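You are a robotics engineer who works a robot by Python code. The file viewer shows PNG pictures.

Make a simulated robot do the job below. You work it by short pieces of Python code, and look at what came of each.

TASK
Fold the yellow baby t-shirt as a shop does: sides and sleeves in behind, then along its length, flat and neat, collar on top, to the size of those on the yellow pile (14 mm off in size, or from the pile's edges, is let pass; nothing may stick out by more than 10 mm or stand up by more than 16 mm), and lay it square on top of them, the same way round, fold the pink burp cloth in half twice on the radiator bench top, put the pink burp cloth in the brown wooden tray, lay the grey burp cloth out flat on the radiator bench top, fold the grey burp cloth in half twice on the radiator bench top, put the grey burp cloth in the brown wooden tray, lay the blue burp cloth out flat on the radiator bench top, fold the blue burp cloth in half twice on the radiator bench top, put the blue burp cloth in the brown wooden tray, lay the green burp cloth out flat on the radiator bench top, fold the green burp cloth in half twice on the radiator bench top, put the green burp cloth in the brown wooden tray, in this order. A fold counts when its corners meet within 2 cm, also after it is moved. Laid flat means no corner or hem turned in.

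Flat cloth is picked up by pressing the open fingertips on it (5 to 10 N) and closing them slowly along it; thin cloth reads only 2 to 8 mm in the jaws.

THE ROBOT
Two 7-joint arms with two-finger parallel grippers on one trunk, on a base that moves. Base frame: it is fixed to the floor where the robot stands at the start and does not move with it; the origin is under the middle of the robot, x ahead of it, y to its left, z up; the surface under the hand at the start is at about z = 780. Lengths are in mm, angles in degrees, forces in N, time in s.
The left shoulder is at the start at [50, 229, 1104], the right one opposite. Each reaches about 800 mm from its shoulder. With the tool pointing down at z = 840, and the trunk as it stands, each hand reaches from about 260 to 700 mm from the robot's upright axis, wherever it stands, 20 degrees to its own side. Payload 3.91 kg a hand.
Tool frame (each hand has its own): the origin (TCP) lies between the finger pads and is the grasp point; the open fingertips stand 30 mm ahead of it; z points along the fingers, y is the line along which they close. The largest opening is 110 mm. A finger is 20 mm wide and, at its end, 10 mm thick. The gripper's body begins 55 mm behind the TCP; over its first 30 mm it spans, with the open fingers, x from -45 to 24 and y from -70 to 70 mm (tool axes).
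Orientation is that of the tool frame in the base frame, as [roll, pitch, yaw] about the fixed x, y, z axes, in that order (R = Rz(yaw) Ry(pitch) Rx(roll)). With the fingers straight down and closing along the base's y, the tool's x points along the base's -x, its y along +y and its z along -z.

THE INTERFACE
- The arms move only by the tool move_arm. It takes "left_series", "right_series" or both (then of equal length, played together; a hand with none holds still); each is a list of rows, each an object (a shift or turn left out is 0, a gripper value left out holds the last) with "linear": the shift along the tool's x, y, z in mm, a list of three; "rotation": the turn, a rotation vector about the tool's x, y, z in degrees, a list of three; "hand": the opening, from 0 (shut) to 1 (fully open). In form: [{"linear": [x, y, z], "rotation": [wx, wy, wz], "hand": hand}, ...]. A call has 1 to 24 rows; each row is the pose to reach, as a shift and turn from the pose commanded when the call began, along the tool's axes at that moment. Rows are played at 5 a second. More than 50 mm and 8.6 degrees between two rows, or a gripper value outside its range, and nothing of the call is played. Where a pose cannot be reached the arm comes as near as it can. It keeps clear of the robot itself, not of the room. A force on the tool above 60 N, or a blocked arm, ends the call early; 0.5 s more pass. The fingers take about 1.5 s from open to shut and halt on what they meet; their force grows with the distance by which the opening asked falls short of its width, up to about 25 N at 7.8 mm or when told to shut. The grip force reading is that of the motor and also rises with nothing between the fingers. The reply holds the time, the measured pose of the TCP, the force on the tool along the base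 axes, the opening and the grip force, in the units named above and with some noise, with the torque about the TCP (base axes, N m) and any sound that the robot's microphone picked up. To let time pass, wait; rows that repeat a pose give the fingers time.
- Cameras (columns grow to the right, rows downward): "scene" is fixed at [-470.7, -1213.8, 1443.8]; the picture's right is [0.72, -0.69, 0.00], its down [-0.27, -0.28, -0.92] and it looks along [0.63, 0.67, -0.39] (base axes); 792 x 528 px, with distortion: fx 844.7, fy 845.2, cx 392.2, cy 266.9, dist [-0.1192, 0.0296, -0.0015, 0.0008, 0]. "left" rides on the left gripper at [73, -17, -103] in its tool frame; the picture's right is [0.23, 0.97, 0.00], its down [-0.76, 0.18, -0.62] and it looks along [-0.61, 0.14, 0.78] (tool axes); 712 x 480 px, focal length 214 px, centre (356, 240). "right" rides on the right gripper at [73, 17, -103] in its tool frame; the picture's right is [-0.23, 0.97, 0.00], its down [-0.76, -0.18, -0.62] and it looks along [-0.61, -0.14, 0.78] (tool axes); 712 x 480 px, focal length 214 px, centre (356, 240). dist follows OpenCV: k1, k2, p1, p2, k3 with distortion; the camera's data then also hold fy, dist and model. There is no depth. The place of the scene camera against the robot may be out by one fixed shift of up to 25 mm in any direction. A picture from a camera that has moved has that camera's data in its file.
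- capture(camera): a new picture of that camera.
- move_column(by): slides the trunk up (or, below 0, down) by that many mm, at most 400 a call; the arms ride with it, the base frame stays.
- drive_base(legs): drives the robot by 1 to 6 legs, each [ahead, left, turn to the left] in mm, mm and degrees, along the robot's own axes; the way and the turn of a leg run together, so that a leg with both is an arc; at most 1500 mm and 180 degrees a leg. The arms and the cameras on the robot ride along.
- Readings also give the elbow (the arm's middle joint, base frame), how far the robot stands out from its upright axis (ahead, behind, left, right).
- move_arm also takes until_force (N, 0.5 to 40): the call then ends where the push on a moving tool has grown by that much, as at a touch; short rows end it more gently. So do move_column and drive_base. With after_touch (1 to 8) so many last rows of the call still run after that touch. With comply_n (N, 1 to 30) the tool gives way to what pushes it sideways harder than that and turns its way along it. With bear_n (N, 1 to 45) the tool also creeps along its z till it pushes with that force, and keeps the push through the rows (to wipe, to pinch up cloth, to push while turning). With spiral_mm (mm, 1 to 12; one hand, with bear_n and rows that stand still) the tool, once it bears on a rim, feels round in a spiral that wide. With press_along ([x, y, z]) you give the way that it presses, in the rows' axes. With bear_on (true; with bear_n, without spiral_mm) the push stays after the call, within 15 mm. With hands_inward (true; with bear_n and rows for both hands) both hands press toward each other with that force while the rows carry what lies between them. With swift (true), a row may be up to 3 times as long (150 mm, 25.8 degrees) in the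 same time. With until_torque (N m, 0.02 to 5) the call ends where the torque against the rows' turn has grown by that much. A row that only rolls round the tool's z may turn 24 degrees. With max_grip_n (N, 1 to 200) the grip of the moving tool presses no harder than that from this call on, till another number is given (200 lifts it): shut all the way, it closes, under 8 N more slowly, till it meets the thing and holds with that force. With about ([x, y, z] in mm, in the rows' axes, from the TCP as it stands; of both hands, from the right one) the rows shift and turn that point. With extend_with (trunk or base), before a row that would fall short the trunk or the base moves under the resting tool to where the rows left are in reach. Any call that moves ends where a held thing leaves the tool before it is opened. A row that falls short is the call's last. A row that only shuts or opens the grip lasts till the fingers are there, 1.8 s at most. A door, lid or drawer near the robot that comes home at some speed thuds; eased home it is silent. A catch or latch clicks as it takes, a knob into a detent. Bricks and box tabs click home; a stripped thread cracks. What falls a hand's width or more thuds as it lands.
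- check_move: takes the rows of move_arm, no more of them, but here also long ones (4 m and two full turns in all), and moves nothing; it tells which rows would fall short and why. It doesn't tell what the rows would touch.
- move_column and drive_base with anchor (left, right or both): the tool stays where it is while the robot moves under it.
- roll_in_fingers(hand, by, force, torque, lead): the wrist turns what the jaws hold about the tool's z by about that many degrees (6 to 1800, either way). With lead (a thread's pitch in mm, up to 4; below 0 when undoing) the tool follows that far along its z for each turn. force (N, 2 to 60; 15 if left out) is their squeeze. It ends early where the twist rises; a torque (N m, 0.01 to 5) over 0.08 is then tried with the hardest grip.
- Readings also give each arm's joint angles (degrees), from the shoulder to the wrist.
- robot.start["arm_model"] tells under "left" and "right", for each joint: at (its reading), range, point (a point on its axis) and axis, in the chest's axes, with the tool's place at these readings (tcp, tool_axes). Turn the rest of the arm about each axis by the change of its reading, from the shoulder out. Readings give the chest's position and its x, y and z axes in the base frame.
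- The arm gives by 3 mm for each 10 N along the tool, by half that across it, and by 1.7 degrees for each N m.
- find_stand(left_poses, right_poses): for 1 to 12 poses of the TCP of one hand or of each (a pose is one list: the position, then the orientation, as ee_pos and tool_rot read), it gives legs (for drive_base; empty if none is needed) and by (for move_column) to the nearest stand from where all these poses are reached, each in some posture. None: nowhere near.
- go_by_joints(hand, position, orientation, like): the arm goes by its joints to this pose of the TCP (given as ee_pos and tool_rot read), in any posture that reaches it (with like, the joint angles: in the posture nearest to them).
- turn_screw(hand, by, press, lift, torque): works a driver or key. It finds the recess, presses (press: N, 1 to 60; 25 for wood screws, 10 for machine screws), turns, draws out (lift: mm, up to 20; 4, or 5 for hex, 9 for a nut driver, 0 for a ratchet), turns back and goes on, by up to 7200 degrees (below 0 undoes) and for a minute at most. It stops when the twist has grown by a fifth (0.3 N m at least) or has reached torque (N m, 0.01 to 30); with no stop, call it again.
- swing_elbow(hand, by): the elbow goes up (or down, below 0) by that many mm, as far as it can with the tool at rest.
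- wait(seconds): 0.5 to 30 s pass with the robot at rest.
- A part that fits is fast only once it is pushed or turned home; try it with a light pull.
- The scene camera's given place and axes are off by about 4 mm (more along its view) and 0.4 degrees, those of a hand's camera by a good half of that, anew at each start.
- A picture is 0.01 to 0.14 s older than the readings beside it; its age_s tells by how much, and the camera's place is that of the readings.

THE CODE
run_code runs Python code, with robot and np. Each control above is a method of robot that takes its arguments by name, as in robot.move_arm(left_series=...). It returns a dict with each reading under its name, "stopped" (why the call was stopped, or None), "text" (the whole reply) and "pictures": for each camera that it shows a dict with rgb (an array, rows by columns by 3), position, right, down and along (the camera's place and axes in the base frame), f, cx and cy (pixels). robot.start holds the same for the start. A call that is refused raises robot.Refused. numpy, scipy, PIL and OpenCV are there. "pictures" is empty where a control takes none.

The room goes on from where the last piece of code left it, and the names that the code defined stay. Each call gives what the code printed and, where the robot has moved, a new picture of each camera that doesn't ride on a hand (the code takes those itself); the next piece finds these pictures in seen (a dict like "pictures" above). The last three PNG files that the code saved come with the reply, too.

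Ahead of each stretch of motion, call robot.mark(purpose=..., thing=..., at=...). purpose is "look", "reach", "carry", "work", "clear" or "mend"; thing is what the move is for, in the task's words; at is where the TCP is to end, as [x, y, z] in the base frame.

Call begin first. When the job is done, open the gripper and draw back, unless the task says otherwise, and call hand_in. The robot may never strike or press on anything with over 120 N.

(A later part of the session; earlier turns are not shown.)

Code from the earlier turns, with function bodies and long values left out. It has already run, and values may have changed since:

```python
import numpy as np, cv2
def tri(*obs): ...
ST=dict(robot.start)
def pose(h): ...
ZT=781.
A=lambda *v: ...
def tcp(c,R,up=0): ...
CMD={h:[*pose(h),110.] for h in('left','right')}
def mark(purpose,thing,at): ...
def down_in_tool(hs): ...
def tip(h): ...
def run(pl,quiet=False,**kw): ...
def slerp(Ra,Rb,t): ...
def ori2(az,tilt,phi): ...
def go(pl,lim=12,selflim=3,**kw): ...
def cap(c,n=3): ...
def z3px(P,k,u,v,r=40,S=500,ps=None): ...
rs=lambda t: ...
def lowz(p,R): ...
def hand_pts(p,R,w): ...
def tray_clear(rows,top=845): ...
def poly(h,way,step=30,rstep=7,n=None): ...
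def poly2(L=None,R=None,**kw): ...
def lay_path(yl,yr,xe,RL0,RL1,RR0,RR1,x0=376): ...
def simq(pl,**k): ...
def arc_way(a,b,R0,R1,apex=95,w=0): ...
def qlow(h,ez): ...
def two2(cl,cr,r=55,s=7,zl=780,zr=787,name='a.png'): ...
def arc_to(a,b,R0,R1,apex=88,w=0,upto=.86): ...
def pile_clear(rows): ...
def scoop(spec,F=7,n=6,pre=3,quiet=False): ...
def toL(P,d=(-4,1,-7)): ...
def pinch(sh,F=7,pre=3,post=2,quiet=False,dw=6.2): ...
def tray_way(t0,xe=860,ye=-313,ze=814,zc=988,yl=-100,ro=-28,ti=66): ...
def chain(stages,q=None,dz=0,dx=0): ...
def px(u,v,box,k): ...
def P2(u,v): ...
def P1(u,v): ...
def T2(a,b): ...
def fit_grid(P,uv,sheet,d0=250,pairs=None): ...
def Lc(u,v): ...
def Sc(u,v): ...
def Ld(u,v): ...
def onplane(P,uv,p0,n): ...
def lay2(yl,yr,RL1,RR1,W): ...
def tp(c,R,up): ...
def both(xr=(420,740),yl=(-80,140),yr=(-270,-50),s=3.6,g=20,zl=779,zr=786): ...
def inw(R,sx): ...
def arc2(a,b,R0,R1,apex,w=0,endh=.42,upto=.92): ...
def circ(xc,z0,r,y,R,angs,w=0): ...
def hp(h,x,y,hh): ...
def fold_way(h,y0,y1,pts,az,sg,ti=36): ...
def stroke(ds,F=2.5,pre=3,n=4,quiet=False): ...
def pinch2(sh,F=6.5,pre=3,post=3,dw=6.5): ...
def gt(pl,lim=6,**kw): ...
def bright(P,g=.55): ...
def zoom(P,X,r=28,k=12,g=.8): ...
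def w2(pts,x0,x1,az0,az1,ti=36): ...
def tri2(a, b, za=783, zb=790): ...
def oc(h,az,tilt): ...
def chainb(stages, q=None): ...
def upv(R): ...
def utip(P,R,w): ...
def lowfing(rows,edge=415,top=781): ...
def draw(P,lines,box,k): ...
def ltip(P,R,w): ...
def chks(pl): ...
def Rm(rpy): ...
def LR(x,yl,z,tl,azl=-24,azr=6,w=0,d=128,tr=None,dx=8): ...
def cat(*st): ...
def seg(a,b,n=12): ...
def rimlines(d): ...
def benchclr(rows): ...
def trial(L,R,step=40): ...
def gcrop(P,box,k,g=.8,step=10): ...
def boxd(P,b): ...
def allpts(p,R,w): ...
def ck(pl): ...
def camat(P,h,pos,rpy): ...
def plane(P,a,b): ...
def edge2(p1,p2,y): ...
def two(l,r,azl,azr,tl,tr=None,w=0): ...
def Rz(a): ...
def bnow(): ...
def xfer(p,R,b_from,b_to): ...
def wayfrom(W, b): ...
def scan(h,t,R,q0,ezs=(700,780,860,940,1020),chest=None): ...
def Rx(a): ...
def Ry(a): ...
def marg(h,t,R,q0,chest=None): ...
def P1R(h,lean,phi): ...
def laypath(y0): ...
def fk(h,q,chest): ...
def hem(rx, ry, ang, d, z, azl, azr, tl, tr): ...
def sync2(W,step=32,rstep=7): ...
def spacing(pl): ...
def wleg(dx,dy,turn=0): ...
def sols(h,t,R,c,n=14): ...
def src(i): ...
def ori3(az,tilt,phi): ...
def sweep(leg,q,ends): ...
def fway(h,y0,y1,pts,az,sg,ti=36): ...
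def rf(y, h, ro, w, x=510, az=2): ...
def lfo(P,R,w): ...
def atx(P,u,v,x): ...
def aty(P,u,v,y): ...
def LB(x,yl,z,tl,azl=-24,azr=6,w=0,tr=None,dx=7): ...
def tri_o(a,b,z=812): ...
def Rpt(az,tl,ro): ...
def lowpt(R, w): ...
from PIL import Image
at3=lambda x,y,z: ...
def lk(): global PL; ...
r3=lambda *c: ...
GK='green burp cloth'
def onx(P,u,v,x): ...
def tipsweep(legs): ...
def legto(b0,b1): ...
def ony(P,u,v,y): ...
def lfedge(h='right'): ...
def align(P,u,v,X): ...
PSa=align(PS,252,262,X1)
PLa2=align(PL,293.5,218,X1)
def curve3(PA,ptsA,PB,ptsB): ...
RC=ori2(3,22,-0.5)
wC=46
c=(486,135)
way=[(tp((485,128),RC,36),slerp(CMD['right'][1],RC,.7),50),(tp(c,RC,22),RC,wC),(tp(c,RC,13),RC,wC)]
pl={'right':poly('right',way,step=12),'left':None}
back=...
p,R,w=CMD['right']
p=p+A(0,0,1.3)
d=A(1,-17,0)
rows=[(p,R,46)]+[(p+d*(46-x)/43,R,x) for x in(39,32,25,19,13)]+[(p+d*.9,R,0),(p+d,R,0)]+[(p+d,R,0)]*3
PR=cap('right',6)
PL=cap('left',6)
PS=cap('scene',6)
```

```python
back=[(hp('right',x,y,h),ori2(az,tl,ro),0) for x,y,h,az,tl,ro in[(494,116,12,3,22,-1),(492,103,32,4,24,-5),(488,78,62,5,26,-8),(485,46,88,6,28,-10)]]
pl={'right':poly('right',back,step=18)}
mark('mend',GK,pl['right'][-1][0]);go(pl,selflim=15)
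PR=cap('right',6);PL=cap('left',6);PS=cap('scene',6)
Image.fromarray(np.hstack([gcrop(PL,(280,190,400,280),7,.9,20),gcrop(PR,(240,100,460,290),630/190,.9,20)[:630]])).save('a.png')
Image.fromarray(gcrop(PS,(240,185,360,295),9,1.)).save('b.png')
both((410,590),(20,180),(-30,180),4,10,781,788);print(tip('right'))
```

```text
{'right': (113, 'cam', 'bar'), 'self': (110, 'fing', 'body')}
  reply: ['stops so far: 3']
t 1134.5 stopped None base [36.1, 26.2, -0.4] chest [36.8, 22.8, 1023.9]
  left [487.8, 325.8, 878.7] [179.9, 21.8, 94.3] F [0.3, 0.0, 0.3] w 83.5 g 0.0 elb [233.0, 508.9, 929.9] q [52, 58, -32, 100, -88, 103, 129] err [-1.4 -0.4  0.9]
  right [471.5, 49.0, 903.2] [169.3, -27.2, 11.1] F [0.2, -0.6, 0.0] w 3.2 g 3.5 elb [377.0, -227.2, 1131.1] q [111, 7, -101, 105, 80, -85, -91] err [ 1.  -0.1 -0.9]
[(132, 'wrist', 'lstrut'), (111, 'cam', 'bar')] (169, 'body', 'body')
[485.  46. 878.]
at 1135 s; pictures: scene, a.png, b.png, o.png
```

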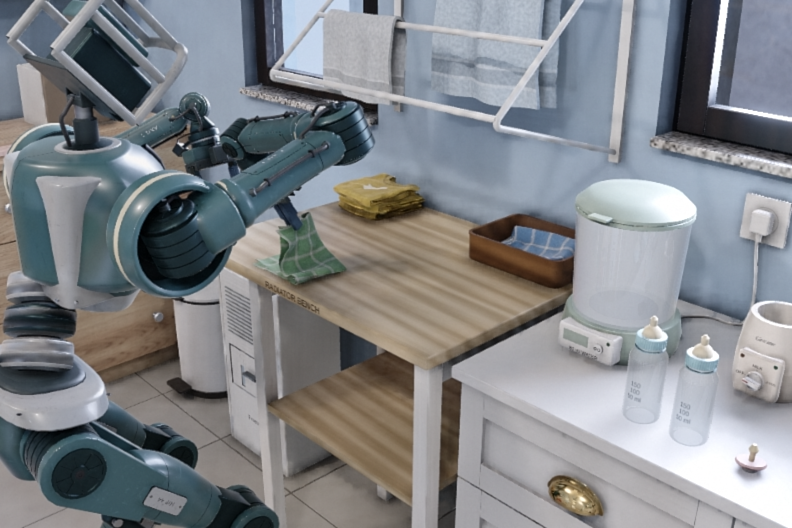

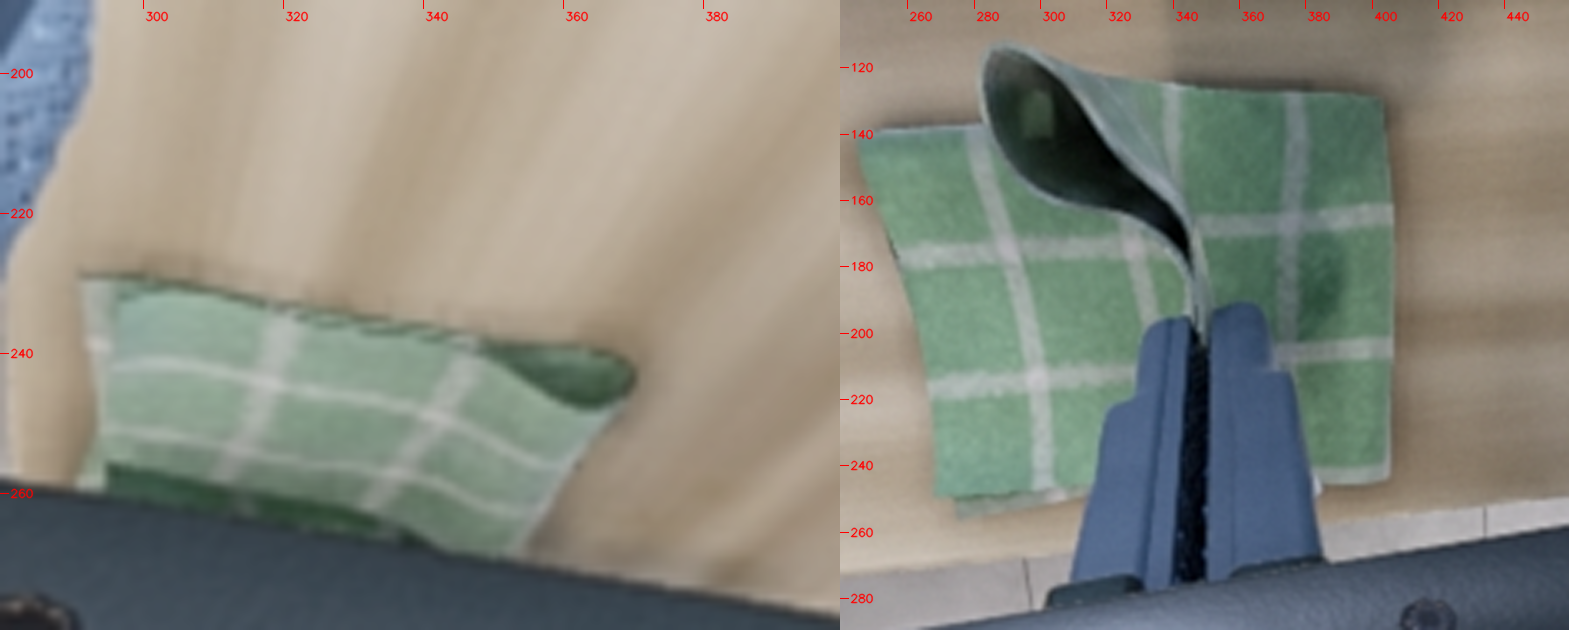

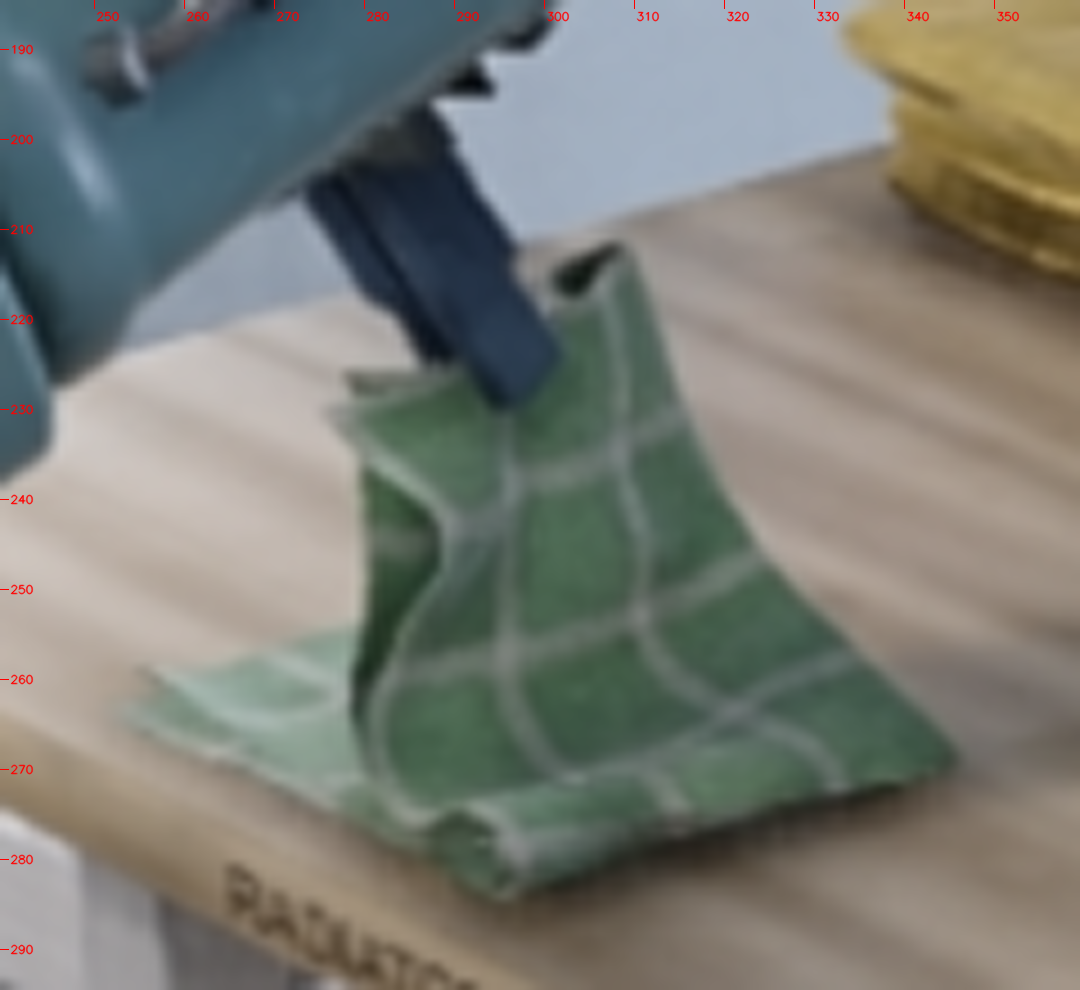

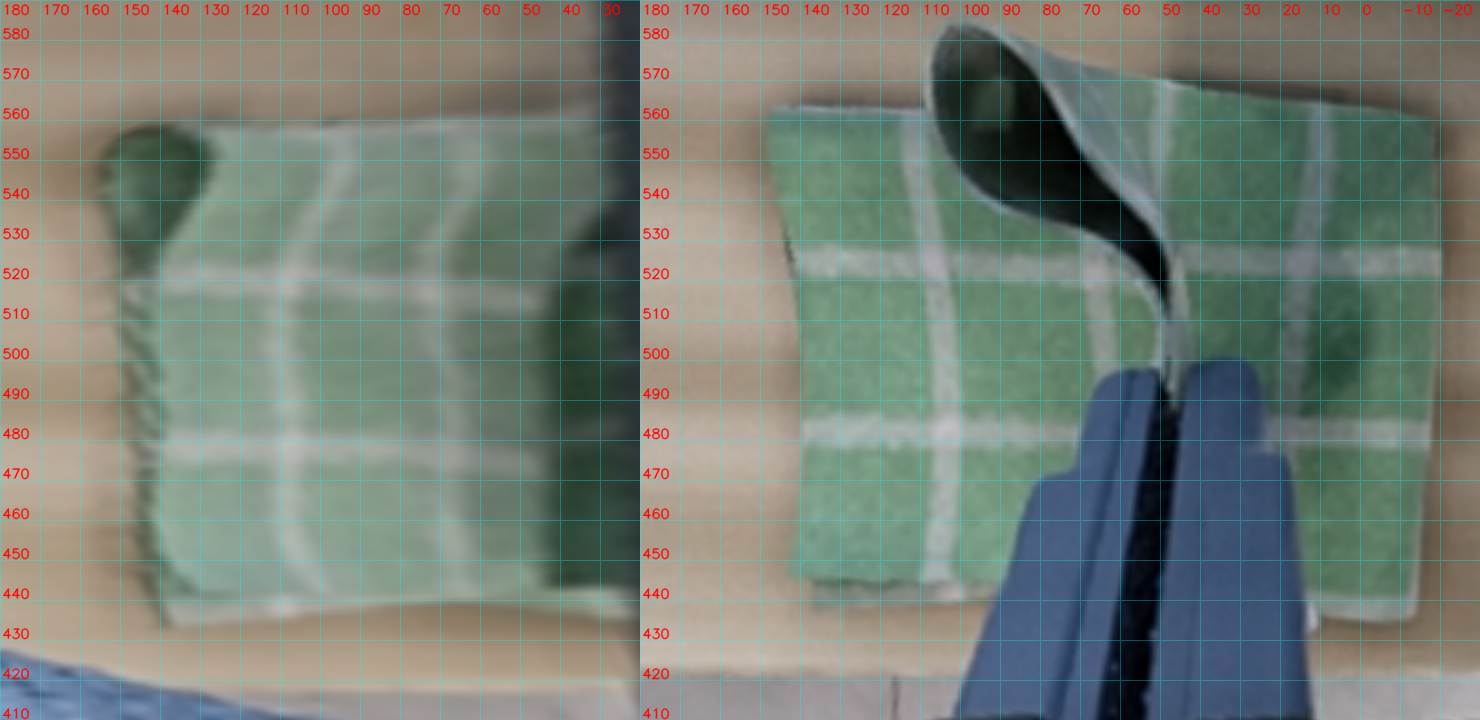

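```python
fw=[(hp('right',x,y,h),ori2(az,tl,ro),0) for x,y,h,az,tl,ro in[(485,76,72,6,28,-15),(485,103,44,6,28,-20),(485,118,23,6,28,-24)]]
pl={'right':poly('right',fw,step=14)}
mark('mend',GK,pl['right'][-1][0]);go(pl,selflim=15)
PR=cap('right',6);PL=cap('left',6);PS=cap('scene',6)
Image.fromarray(np.hstack([gcrop(PL,(280,190,400,280),7,.9,20),gcrop(PR,(290,100,500,290),630/190,.9,20)[:630]])).save('a.png')
Image.fromarray(gcrop(PS,(240,225,360,295),12,1.)).save('b.png')
both((410,590),(20,180),(-30,180),4,10,781,791);print(tip('right'))
```

```text
{'right': (117, 'cam', 'bar'), 'self': (84, 'body', 'wrist')}
  reply: ['stops so far: 3']
t 1136.7 stopped None base [36.1, 26.2, -0.4] chest [36.7, 22.8, 1023.9]
  left [487.8, 325.8, 878.9] [179.9, 21.8, 94.2] F [0.0, -0.3, 0.1] w 83.5 g 0.1 elb [233.2, 508.9, 930.9] q [52, 58, -32, 100, -88, 103, 129] err [-1.4 -0.4  1.1]
  right [470.3, 127.3, 836.7] [153.8, -25.2, 18.0] F [0.3, -0.6, 0.6] w 3.2 g 2.9 elb [371.0, -100.0, 1089.1] q [104, -17, -109, 82, 79, -92, -94] err [ 0.4  0.1 -0.5]
[(132, 'wrist', 'lstrut'), (143, 'elbow', 'bar')] (86, 'body', 'wrist')
[485. 118. 813.]
at 1137 s; pictures: scene, a.png, b.png, o.png
```

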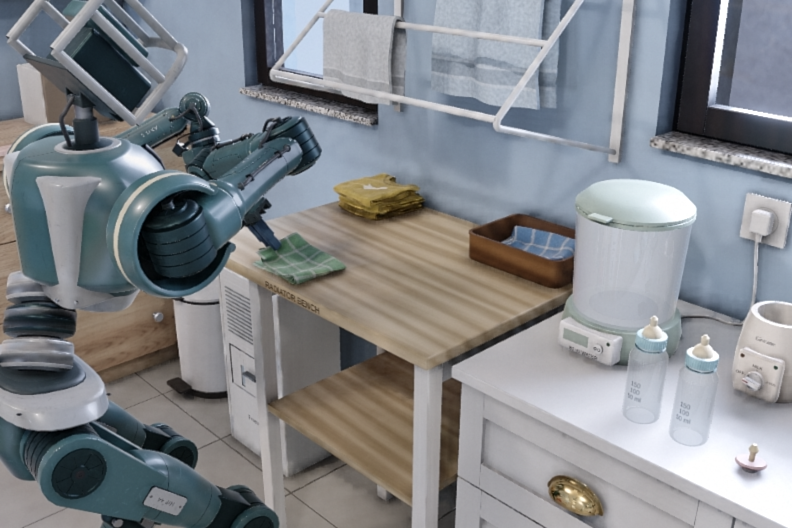

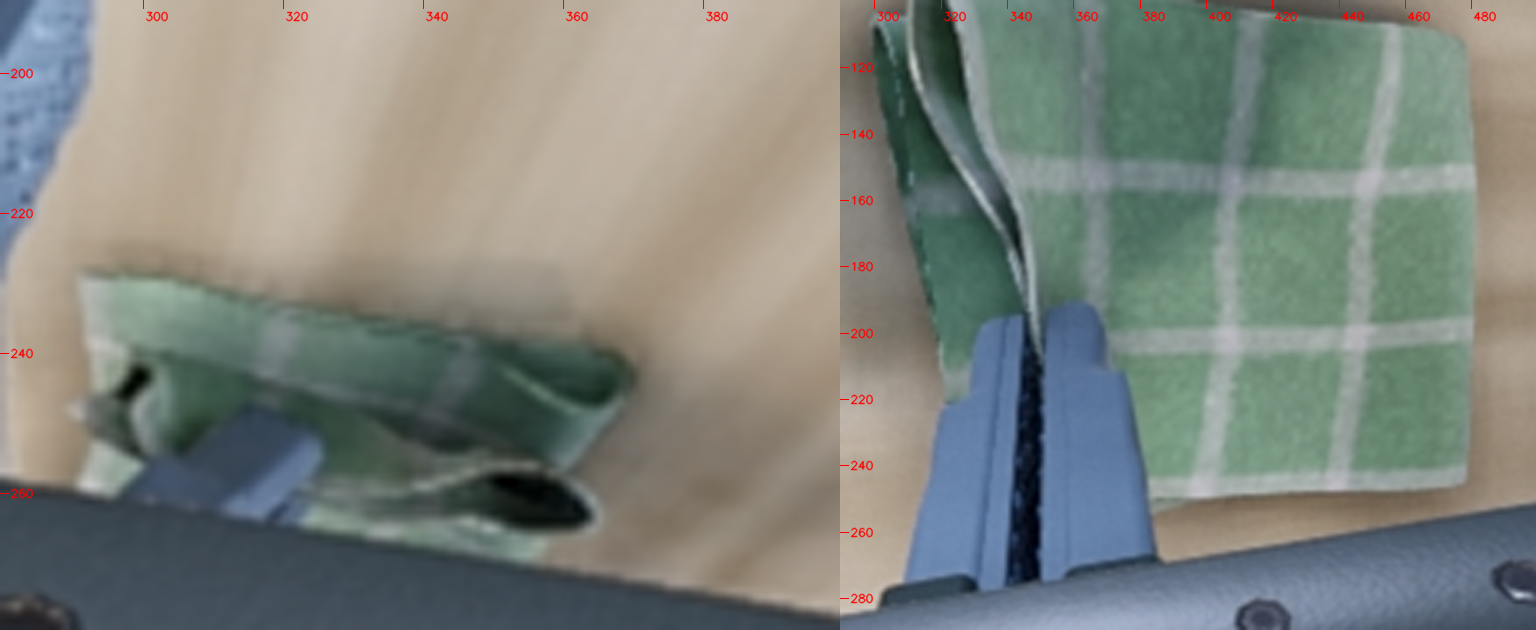

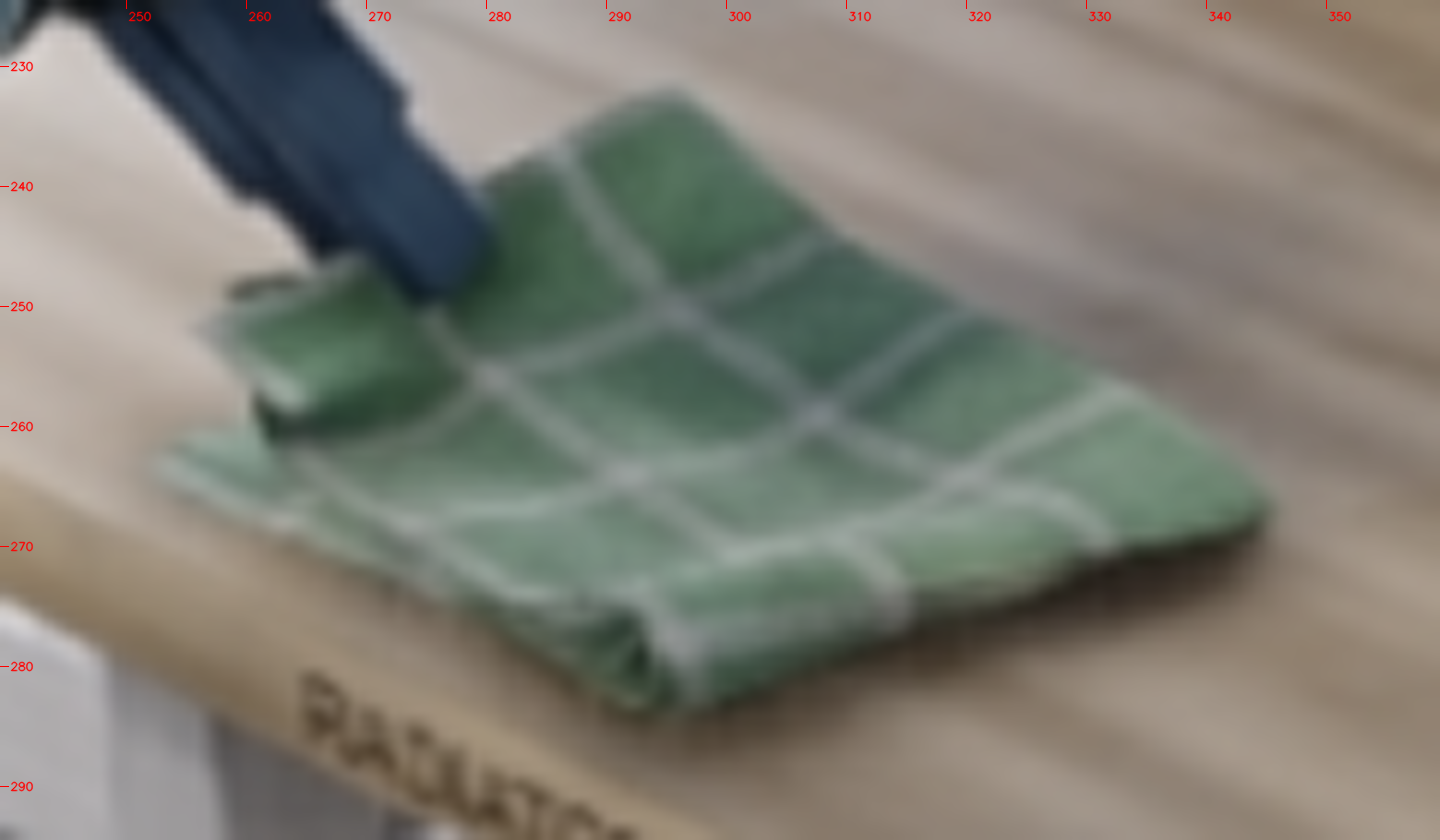

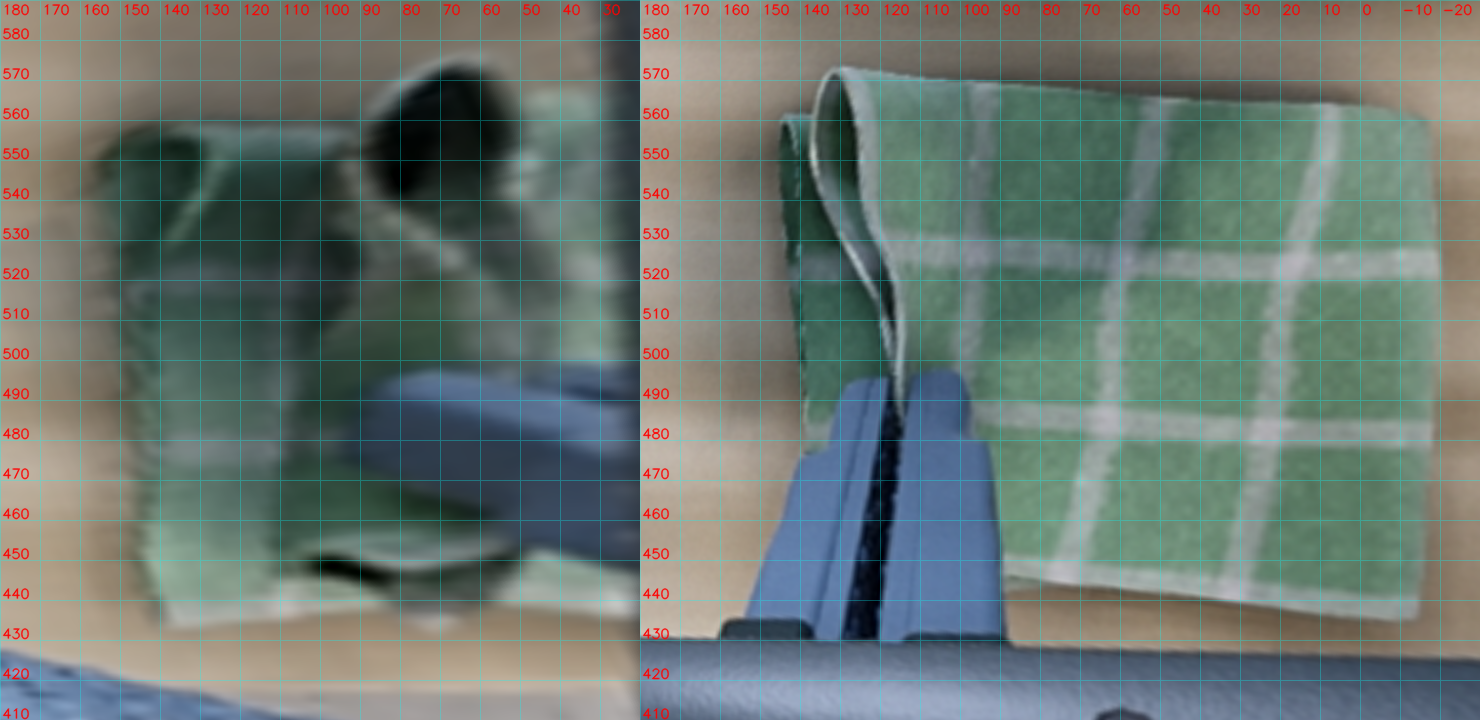

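```python
wy=lambda L:[(hp('right',x,y,h),ori2(az,tl,ro),0) for x,y,h,az,tl,ro in L]
back=wy([(485,100,50,6,28,-20),(485,58,94,7,28,-12),(483,12,121,8,28,-4),(480,-30,126,9,28,0)])
fw=wy([(481,14,121,10,28,-8),(483,58,96,11,28,-15),(484,93,58,12,28,-21),(485,111,28,12,28,-24)])
pl={'right':poly('right',back,step=22)};sv=list(CMD['right']);CMD['right']=list(pl['right'][-1]);pl['right']+=poly('right',fw,step=19);CMD['right']=sv
mark('mend',GK,pl['right'][-1][0]);go(pl,selflim=15)
PR=cap('right',6);PL=cap('left',6);PS=cap('scene',6)
Image.fromarray(np.hstack([gcrop(PL,(280,190,400,280),7,.9,20),gcrop(PR,(290,100,500,290),630/190,.9,20)[:630]])).save('a.png')
Image.fromarray(gcrop(PS,(240,225,360,295),12,1.)).save('b.png')
both((410,590),(20,180),(-40,170),4,10,781,791);print(tip('right'))
```

```text
{'right': (89, 'cam', 'bar'), 'self': (101, 'body', 'body')}
  reply: ['stops so far: 3']
t 1141.0 stopped None base [36.1, 26.2, -0.4] chest [36.8, 22.7, 1023.2]
  left [487.7, 325.6, 879.0] [179.9, 21.7, 94.2] F [0.1, -0.1, 0.1] w 83.5 g 0.1 elb [234.1, 508.9, 929.8] q [52, 58, -32, 100, -88, 103, 129] err [-1.5 -0.6  1.2]
  right [469.3, 118.6, 841.9] [153.7, -25.5, 24.0] F [0.2, -0.8, 0.5] w 3.2 g 3.1 elb [375.0, -117.0, 1096.9] q [106, -13, -109, 88, 77, -89, -97] err [ 0.3 -0.  -0.3]
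[(132, 'wrist', 'lstrut'), (138, 'elbow', 'bar')] (105, 'body', 'wrist')
[485. 111. 818.]
at 1141 s; pictures: scene, a.png, b.png, o.png
```

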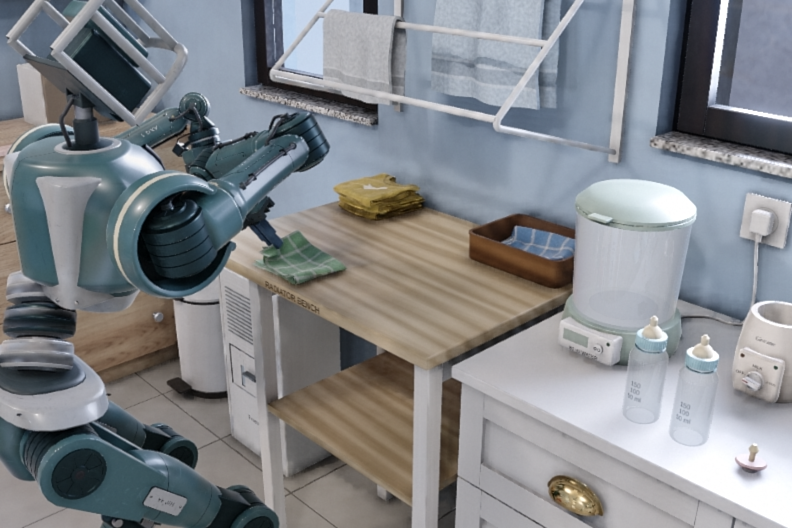

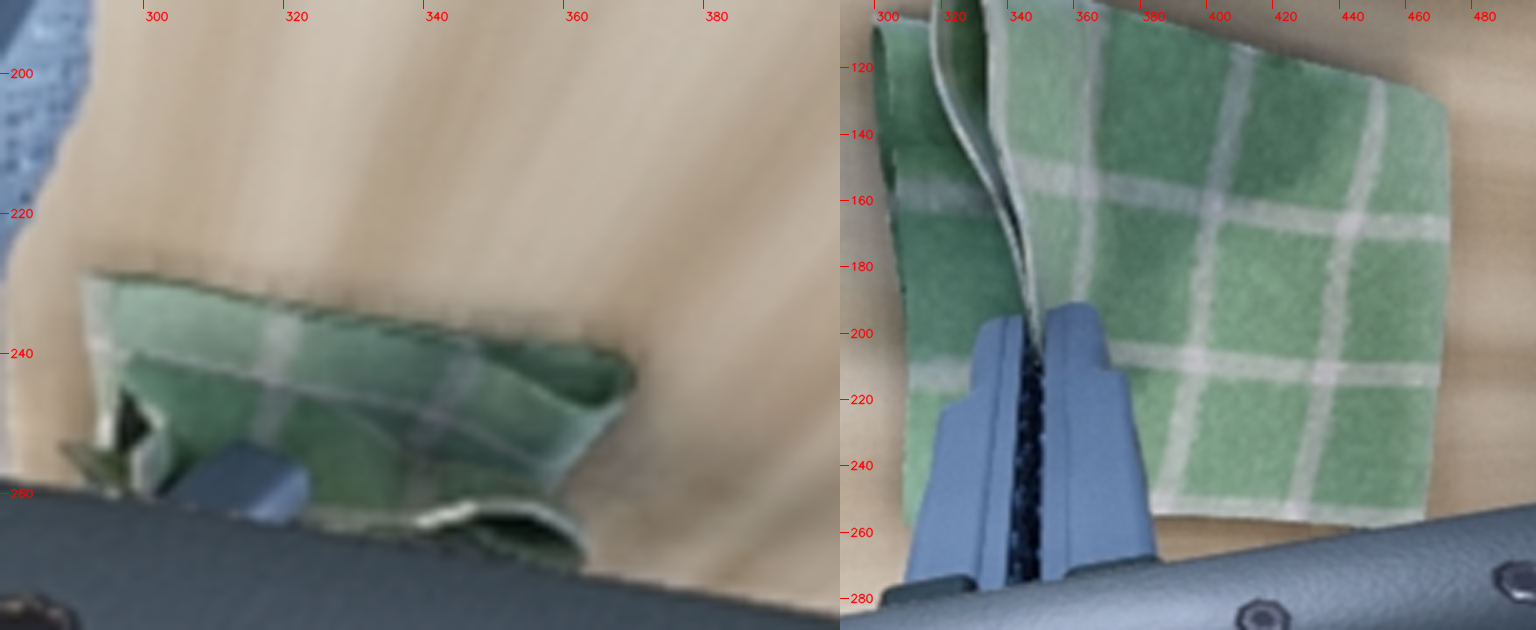

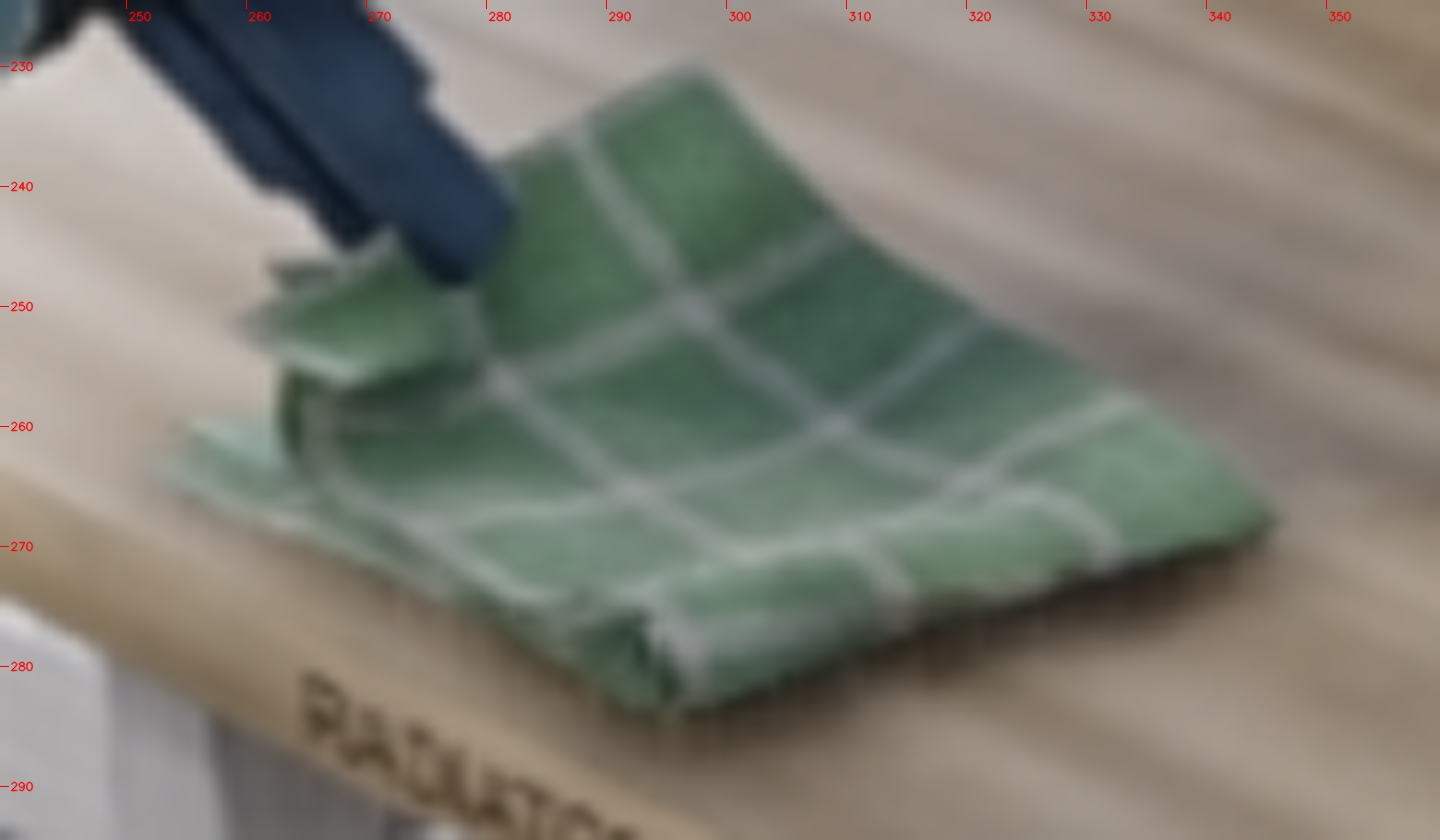

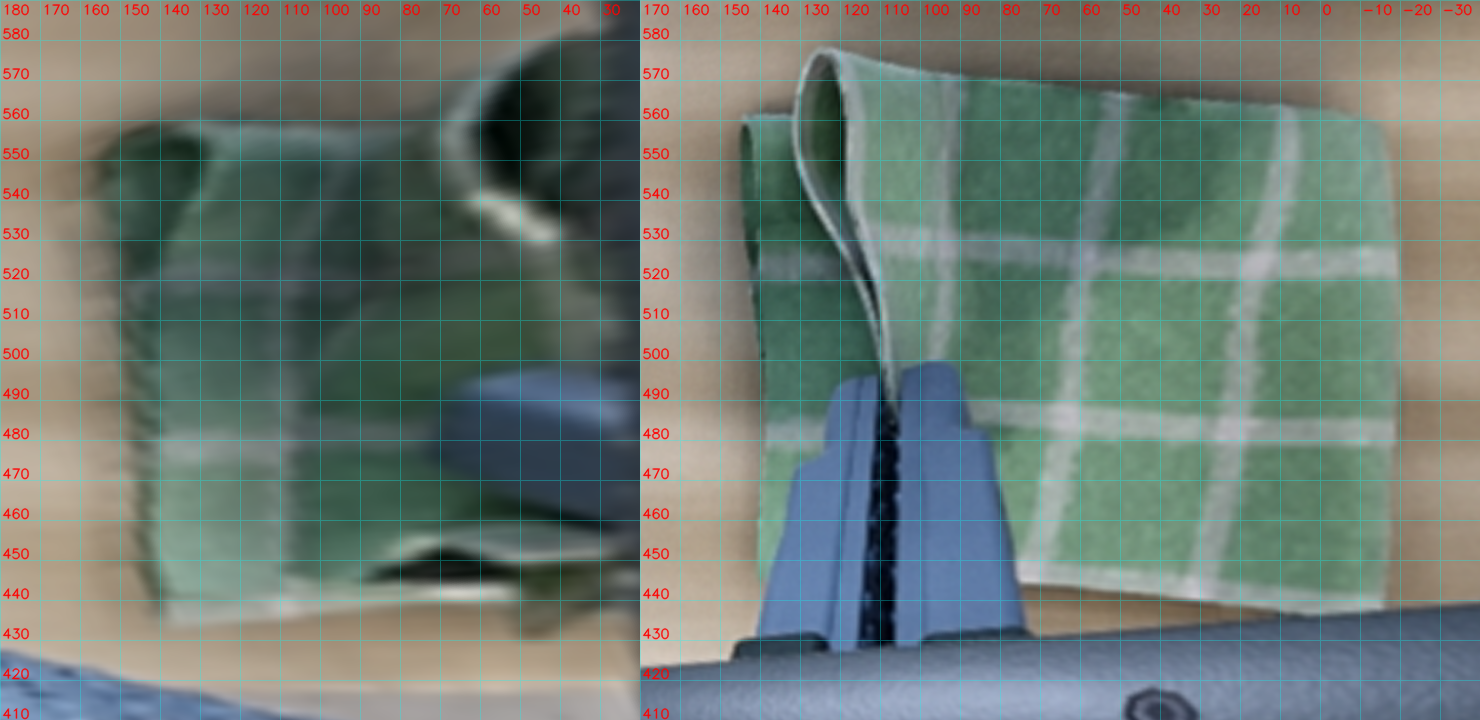

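```python
def of(x,y,z,az,tl,ro,w):   # pose from the +y finger's inner face, lowest edge
    R=ori2(az,tl,ro);yv=R[:,1]*np.sign(R[1,1]);return (tp((x,y,z),R,0)-yv*w/2,R,w)
way=[of(478,122,803,9,26,-18,0),of(478,128,793,5,23,-9,0),of(478,129,789,3,22,-4,0)]
rows=poly('right',way,step=7,rstep=5)
rows+=[(t-30*R[:,2],R,w) for t,R,w in[of(478,130,788.5,3,22,-4.5,13)]+[of(478-9*f,130.5,788.3,3-2*f,22,-5,13+82*f) for f in np.linspace(0,1,8)[1:]]]
rows+=[rows[-1]]
mark('mend',GK,rows[-1][0]);go({'right':rows},selflim=15)
PR=cap('right',6);PL=cap('left',6);PS=cap('scene',6)
Image.fromarray(np.hstack([gcrop(PL,(280,190,400,280),7,.9,20),gcrop(PR,(240,100,500,290),630/190,.9,20)[:630]])).save('a.png')
Image.fromarray(gcrop(PS,(240,225,360,295),12,1.)).save('b.png')
both((410,590),(20,180),(-40,170),4,10,781,791);print(tip('right'))
```

```text
{'right': (127, 'elbow', 'bar'), 'self': (88, 'fing', 'body')}
  reply: ['stops so far: 3']
t 1144.2 stopped None base [36.1, 26.2, -0.4] chest [36.8, 22.8, 1022.4]
  left [487.8, 325.8, 878.9] [179.9, 21.8, 94.3] F [0.1, -0.1, 0.0] w 83.5 g 0.0 elb [234.1, 508.9, 929.8] q [52, 58, -32, 100, -88, 103, 129] err [-1.4 -0.4  1.1]
  right [466.8, 86.1, 823.3] [174.9, -21.7, 2.9] F [0.3, -0.5, 0.0] w 95.2 g 0.2 elb [391.9, -190.8, 1075.9] q [101, 1, -105, 97, 78, -81, -84] err [0.8 0.3 0.2]
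[(132, 'wrist', 'lstrut'), (127, 'elbow', 'bar')] (135, 'fing', 'body')
[477.23761743  83.57856465 795.4253466 ]
at 1144 s; pictures: scene, a.png, b.png, o.png
```

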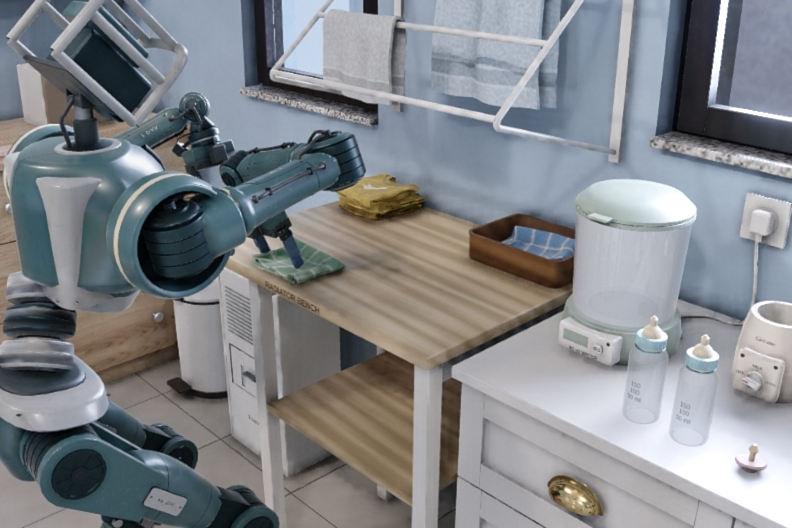

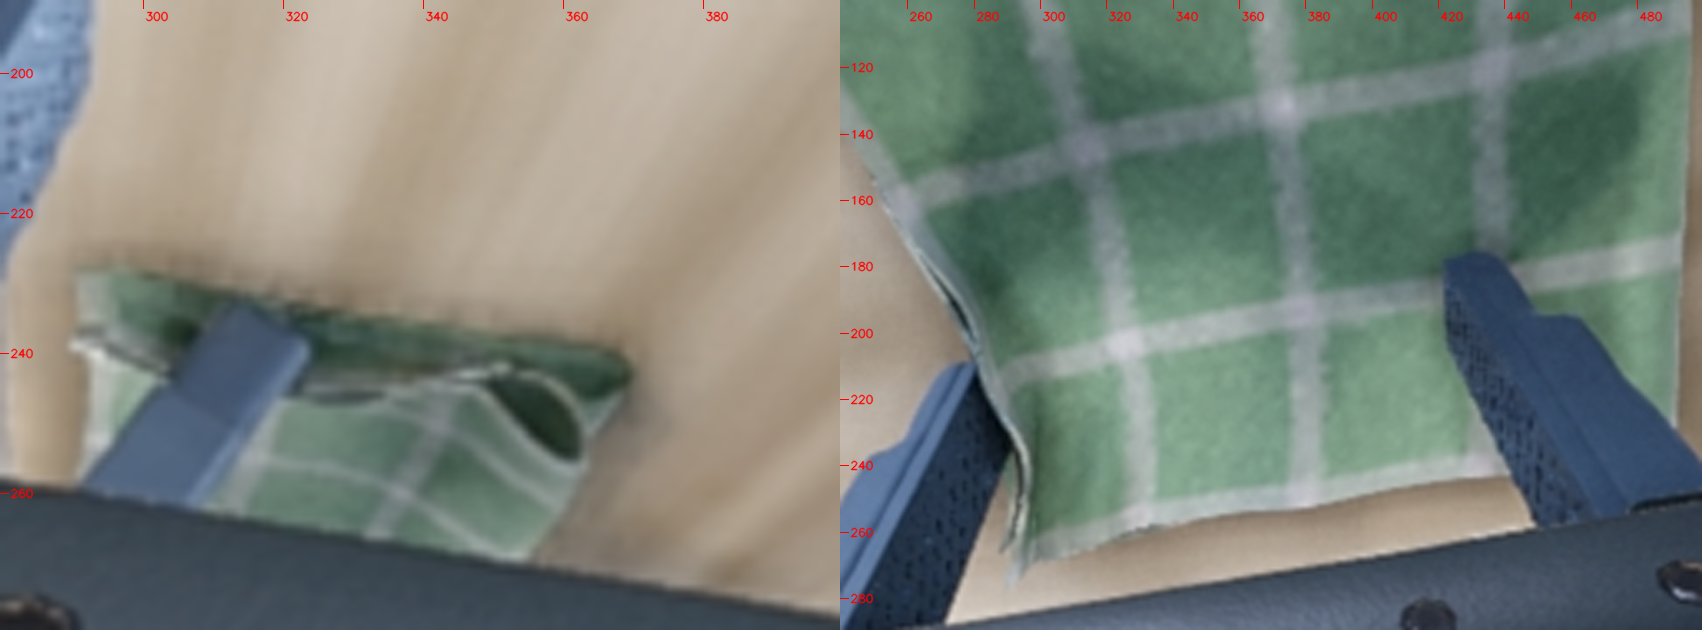

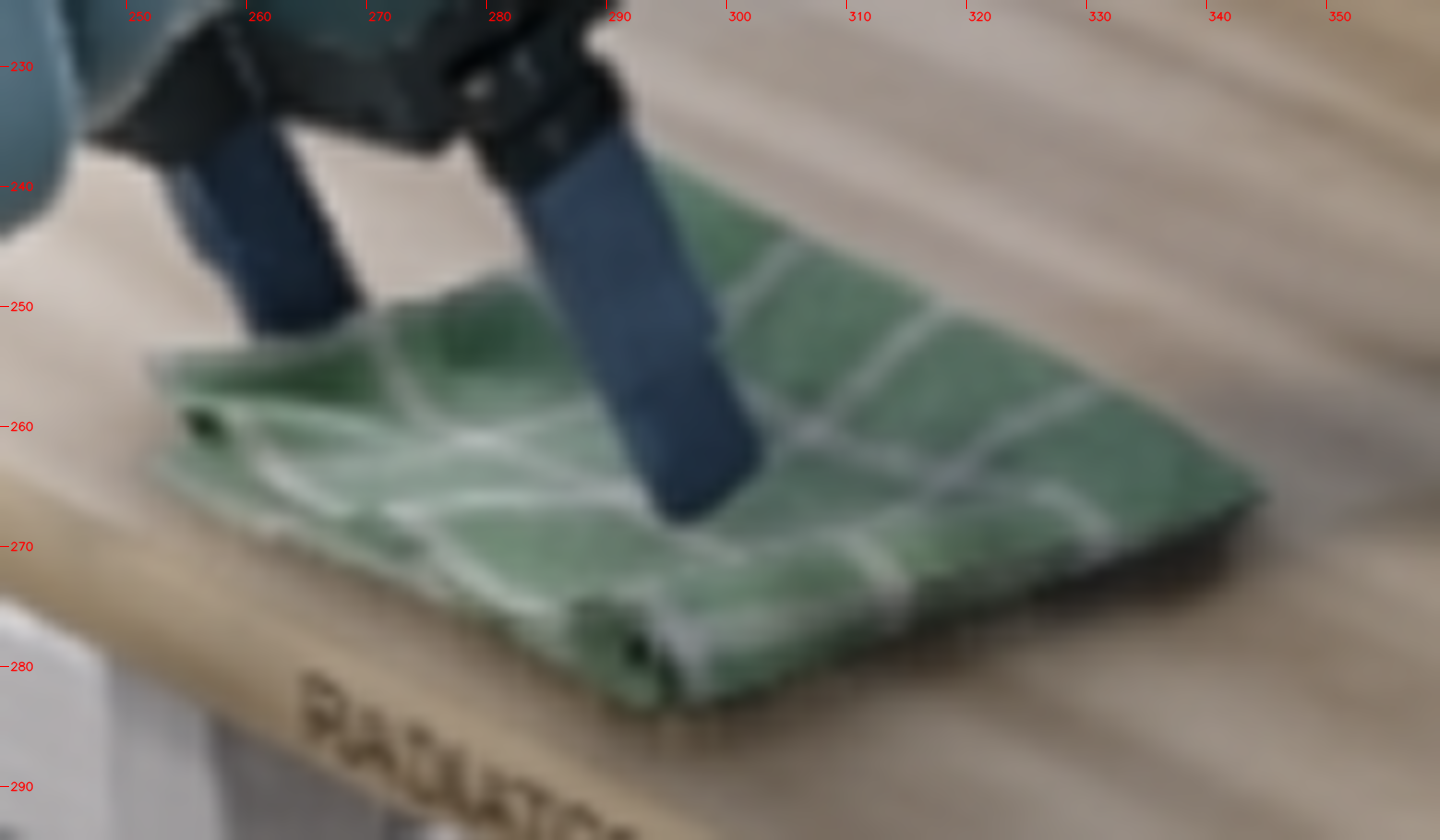

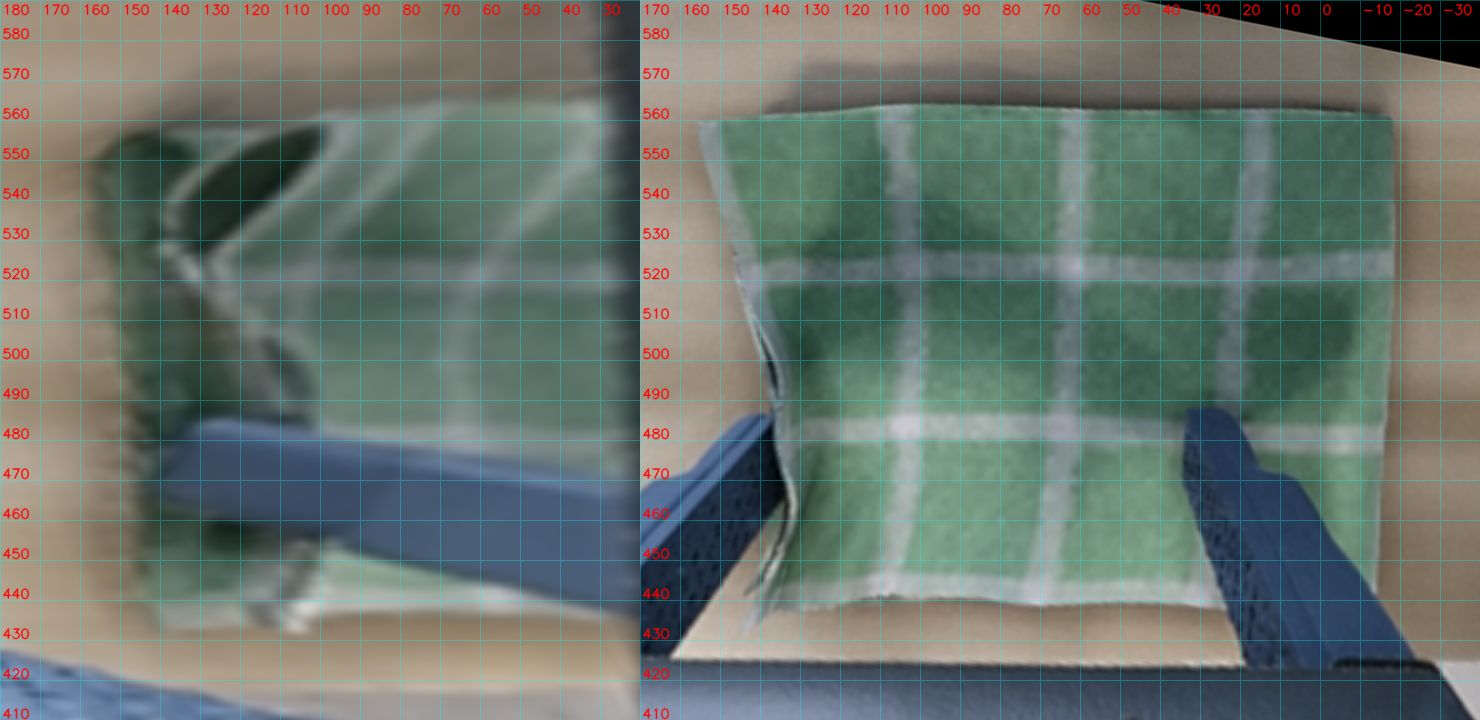

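```python
F0=np.array(ST['right_ft_force']);T0=np.array(ST['right_wrist_torque'])
rows=[(t-30*R[:,2],R,w) for t,R,w in[of(469,130.5,788,1,22,-3,95),of(469,130.5,787,1,22,-1,95)]]
mark('mend',GK,rows[-1][0]);go({'right':rows},selflim=15,quiet=True)
p,R,w=CMD['right'];run({'right':[(p,R,w)]*4},bear_n=5,press_along=down_in_tool(['right']),bear_on=True,quiet=True)
F=np.array(ST['right_ft_force'])-F0;T=np.array(ST['right_wrist_torque'])-T0;ry=(T[0]-.033*F[1])/F[2]*1000
print('z',round(pose('right')[0][2]-tcp((0,0),R)[2]+ZT,1),F,T,'centre of pressure y',round(ry,1))
PR=cap('right',4);PL=cap('left',4);both((410,590),(20,180),(-40,170),4,10,781,791)
```

```text
{'right': (127, 'elbow', 'bar'), 'self': (137, 'fing', 'body')}
  reply: ['stops so far: 3']
  reply: ['stops so far: 3']
z 786.7 [-0.6 -1.1  5.7] [ 0.11 -0.05 -0.01] centre of pressure y 25.7
at 1146 s; pictures: scene, o.png
```

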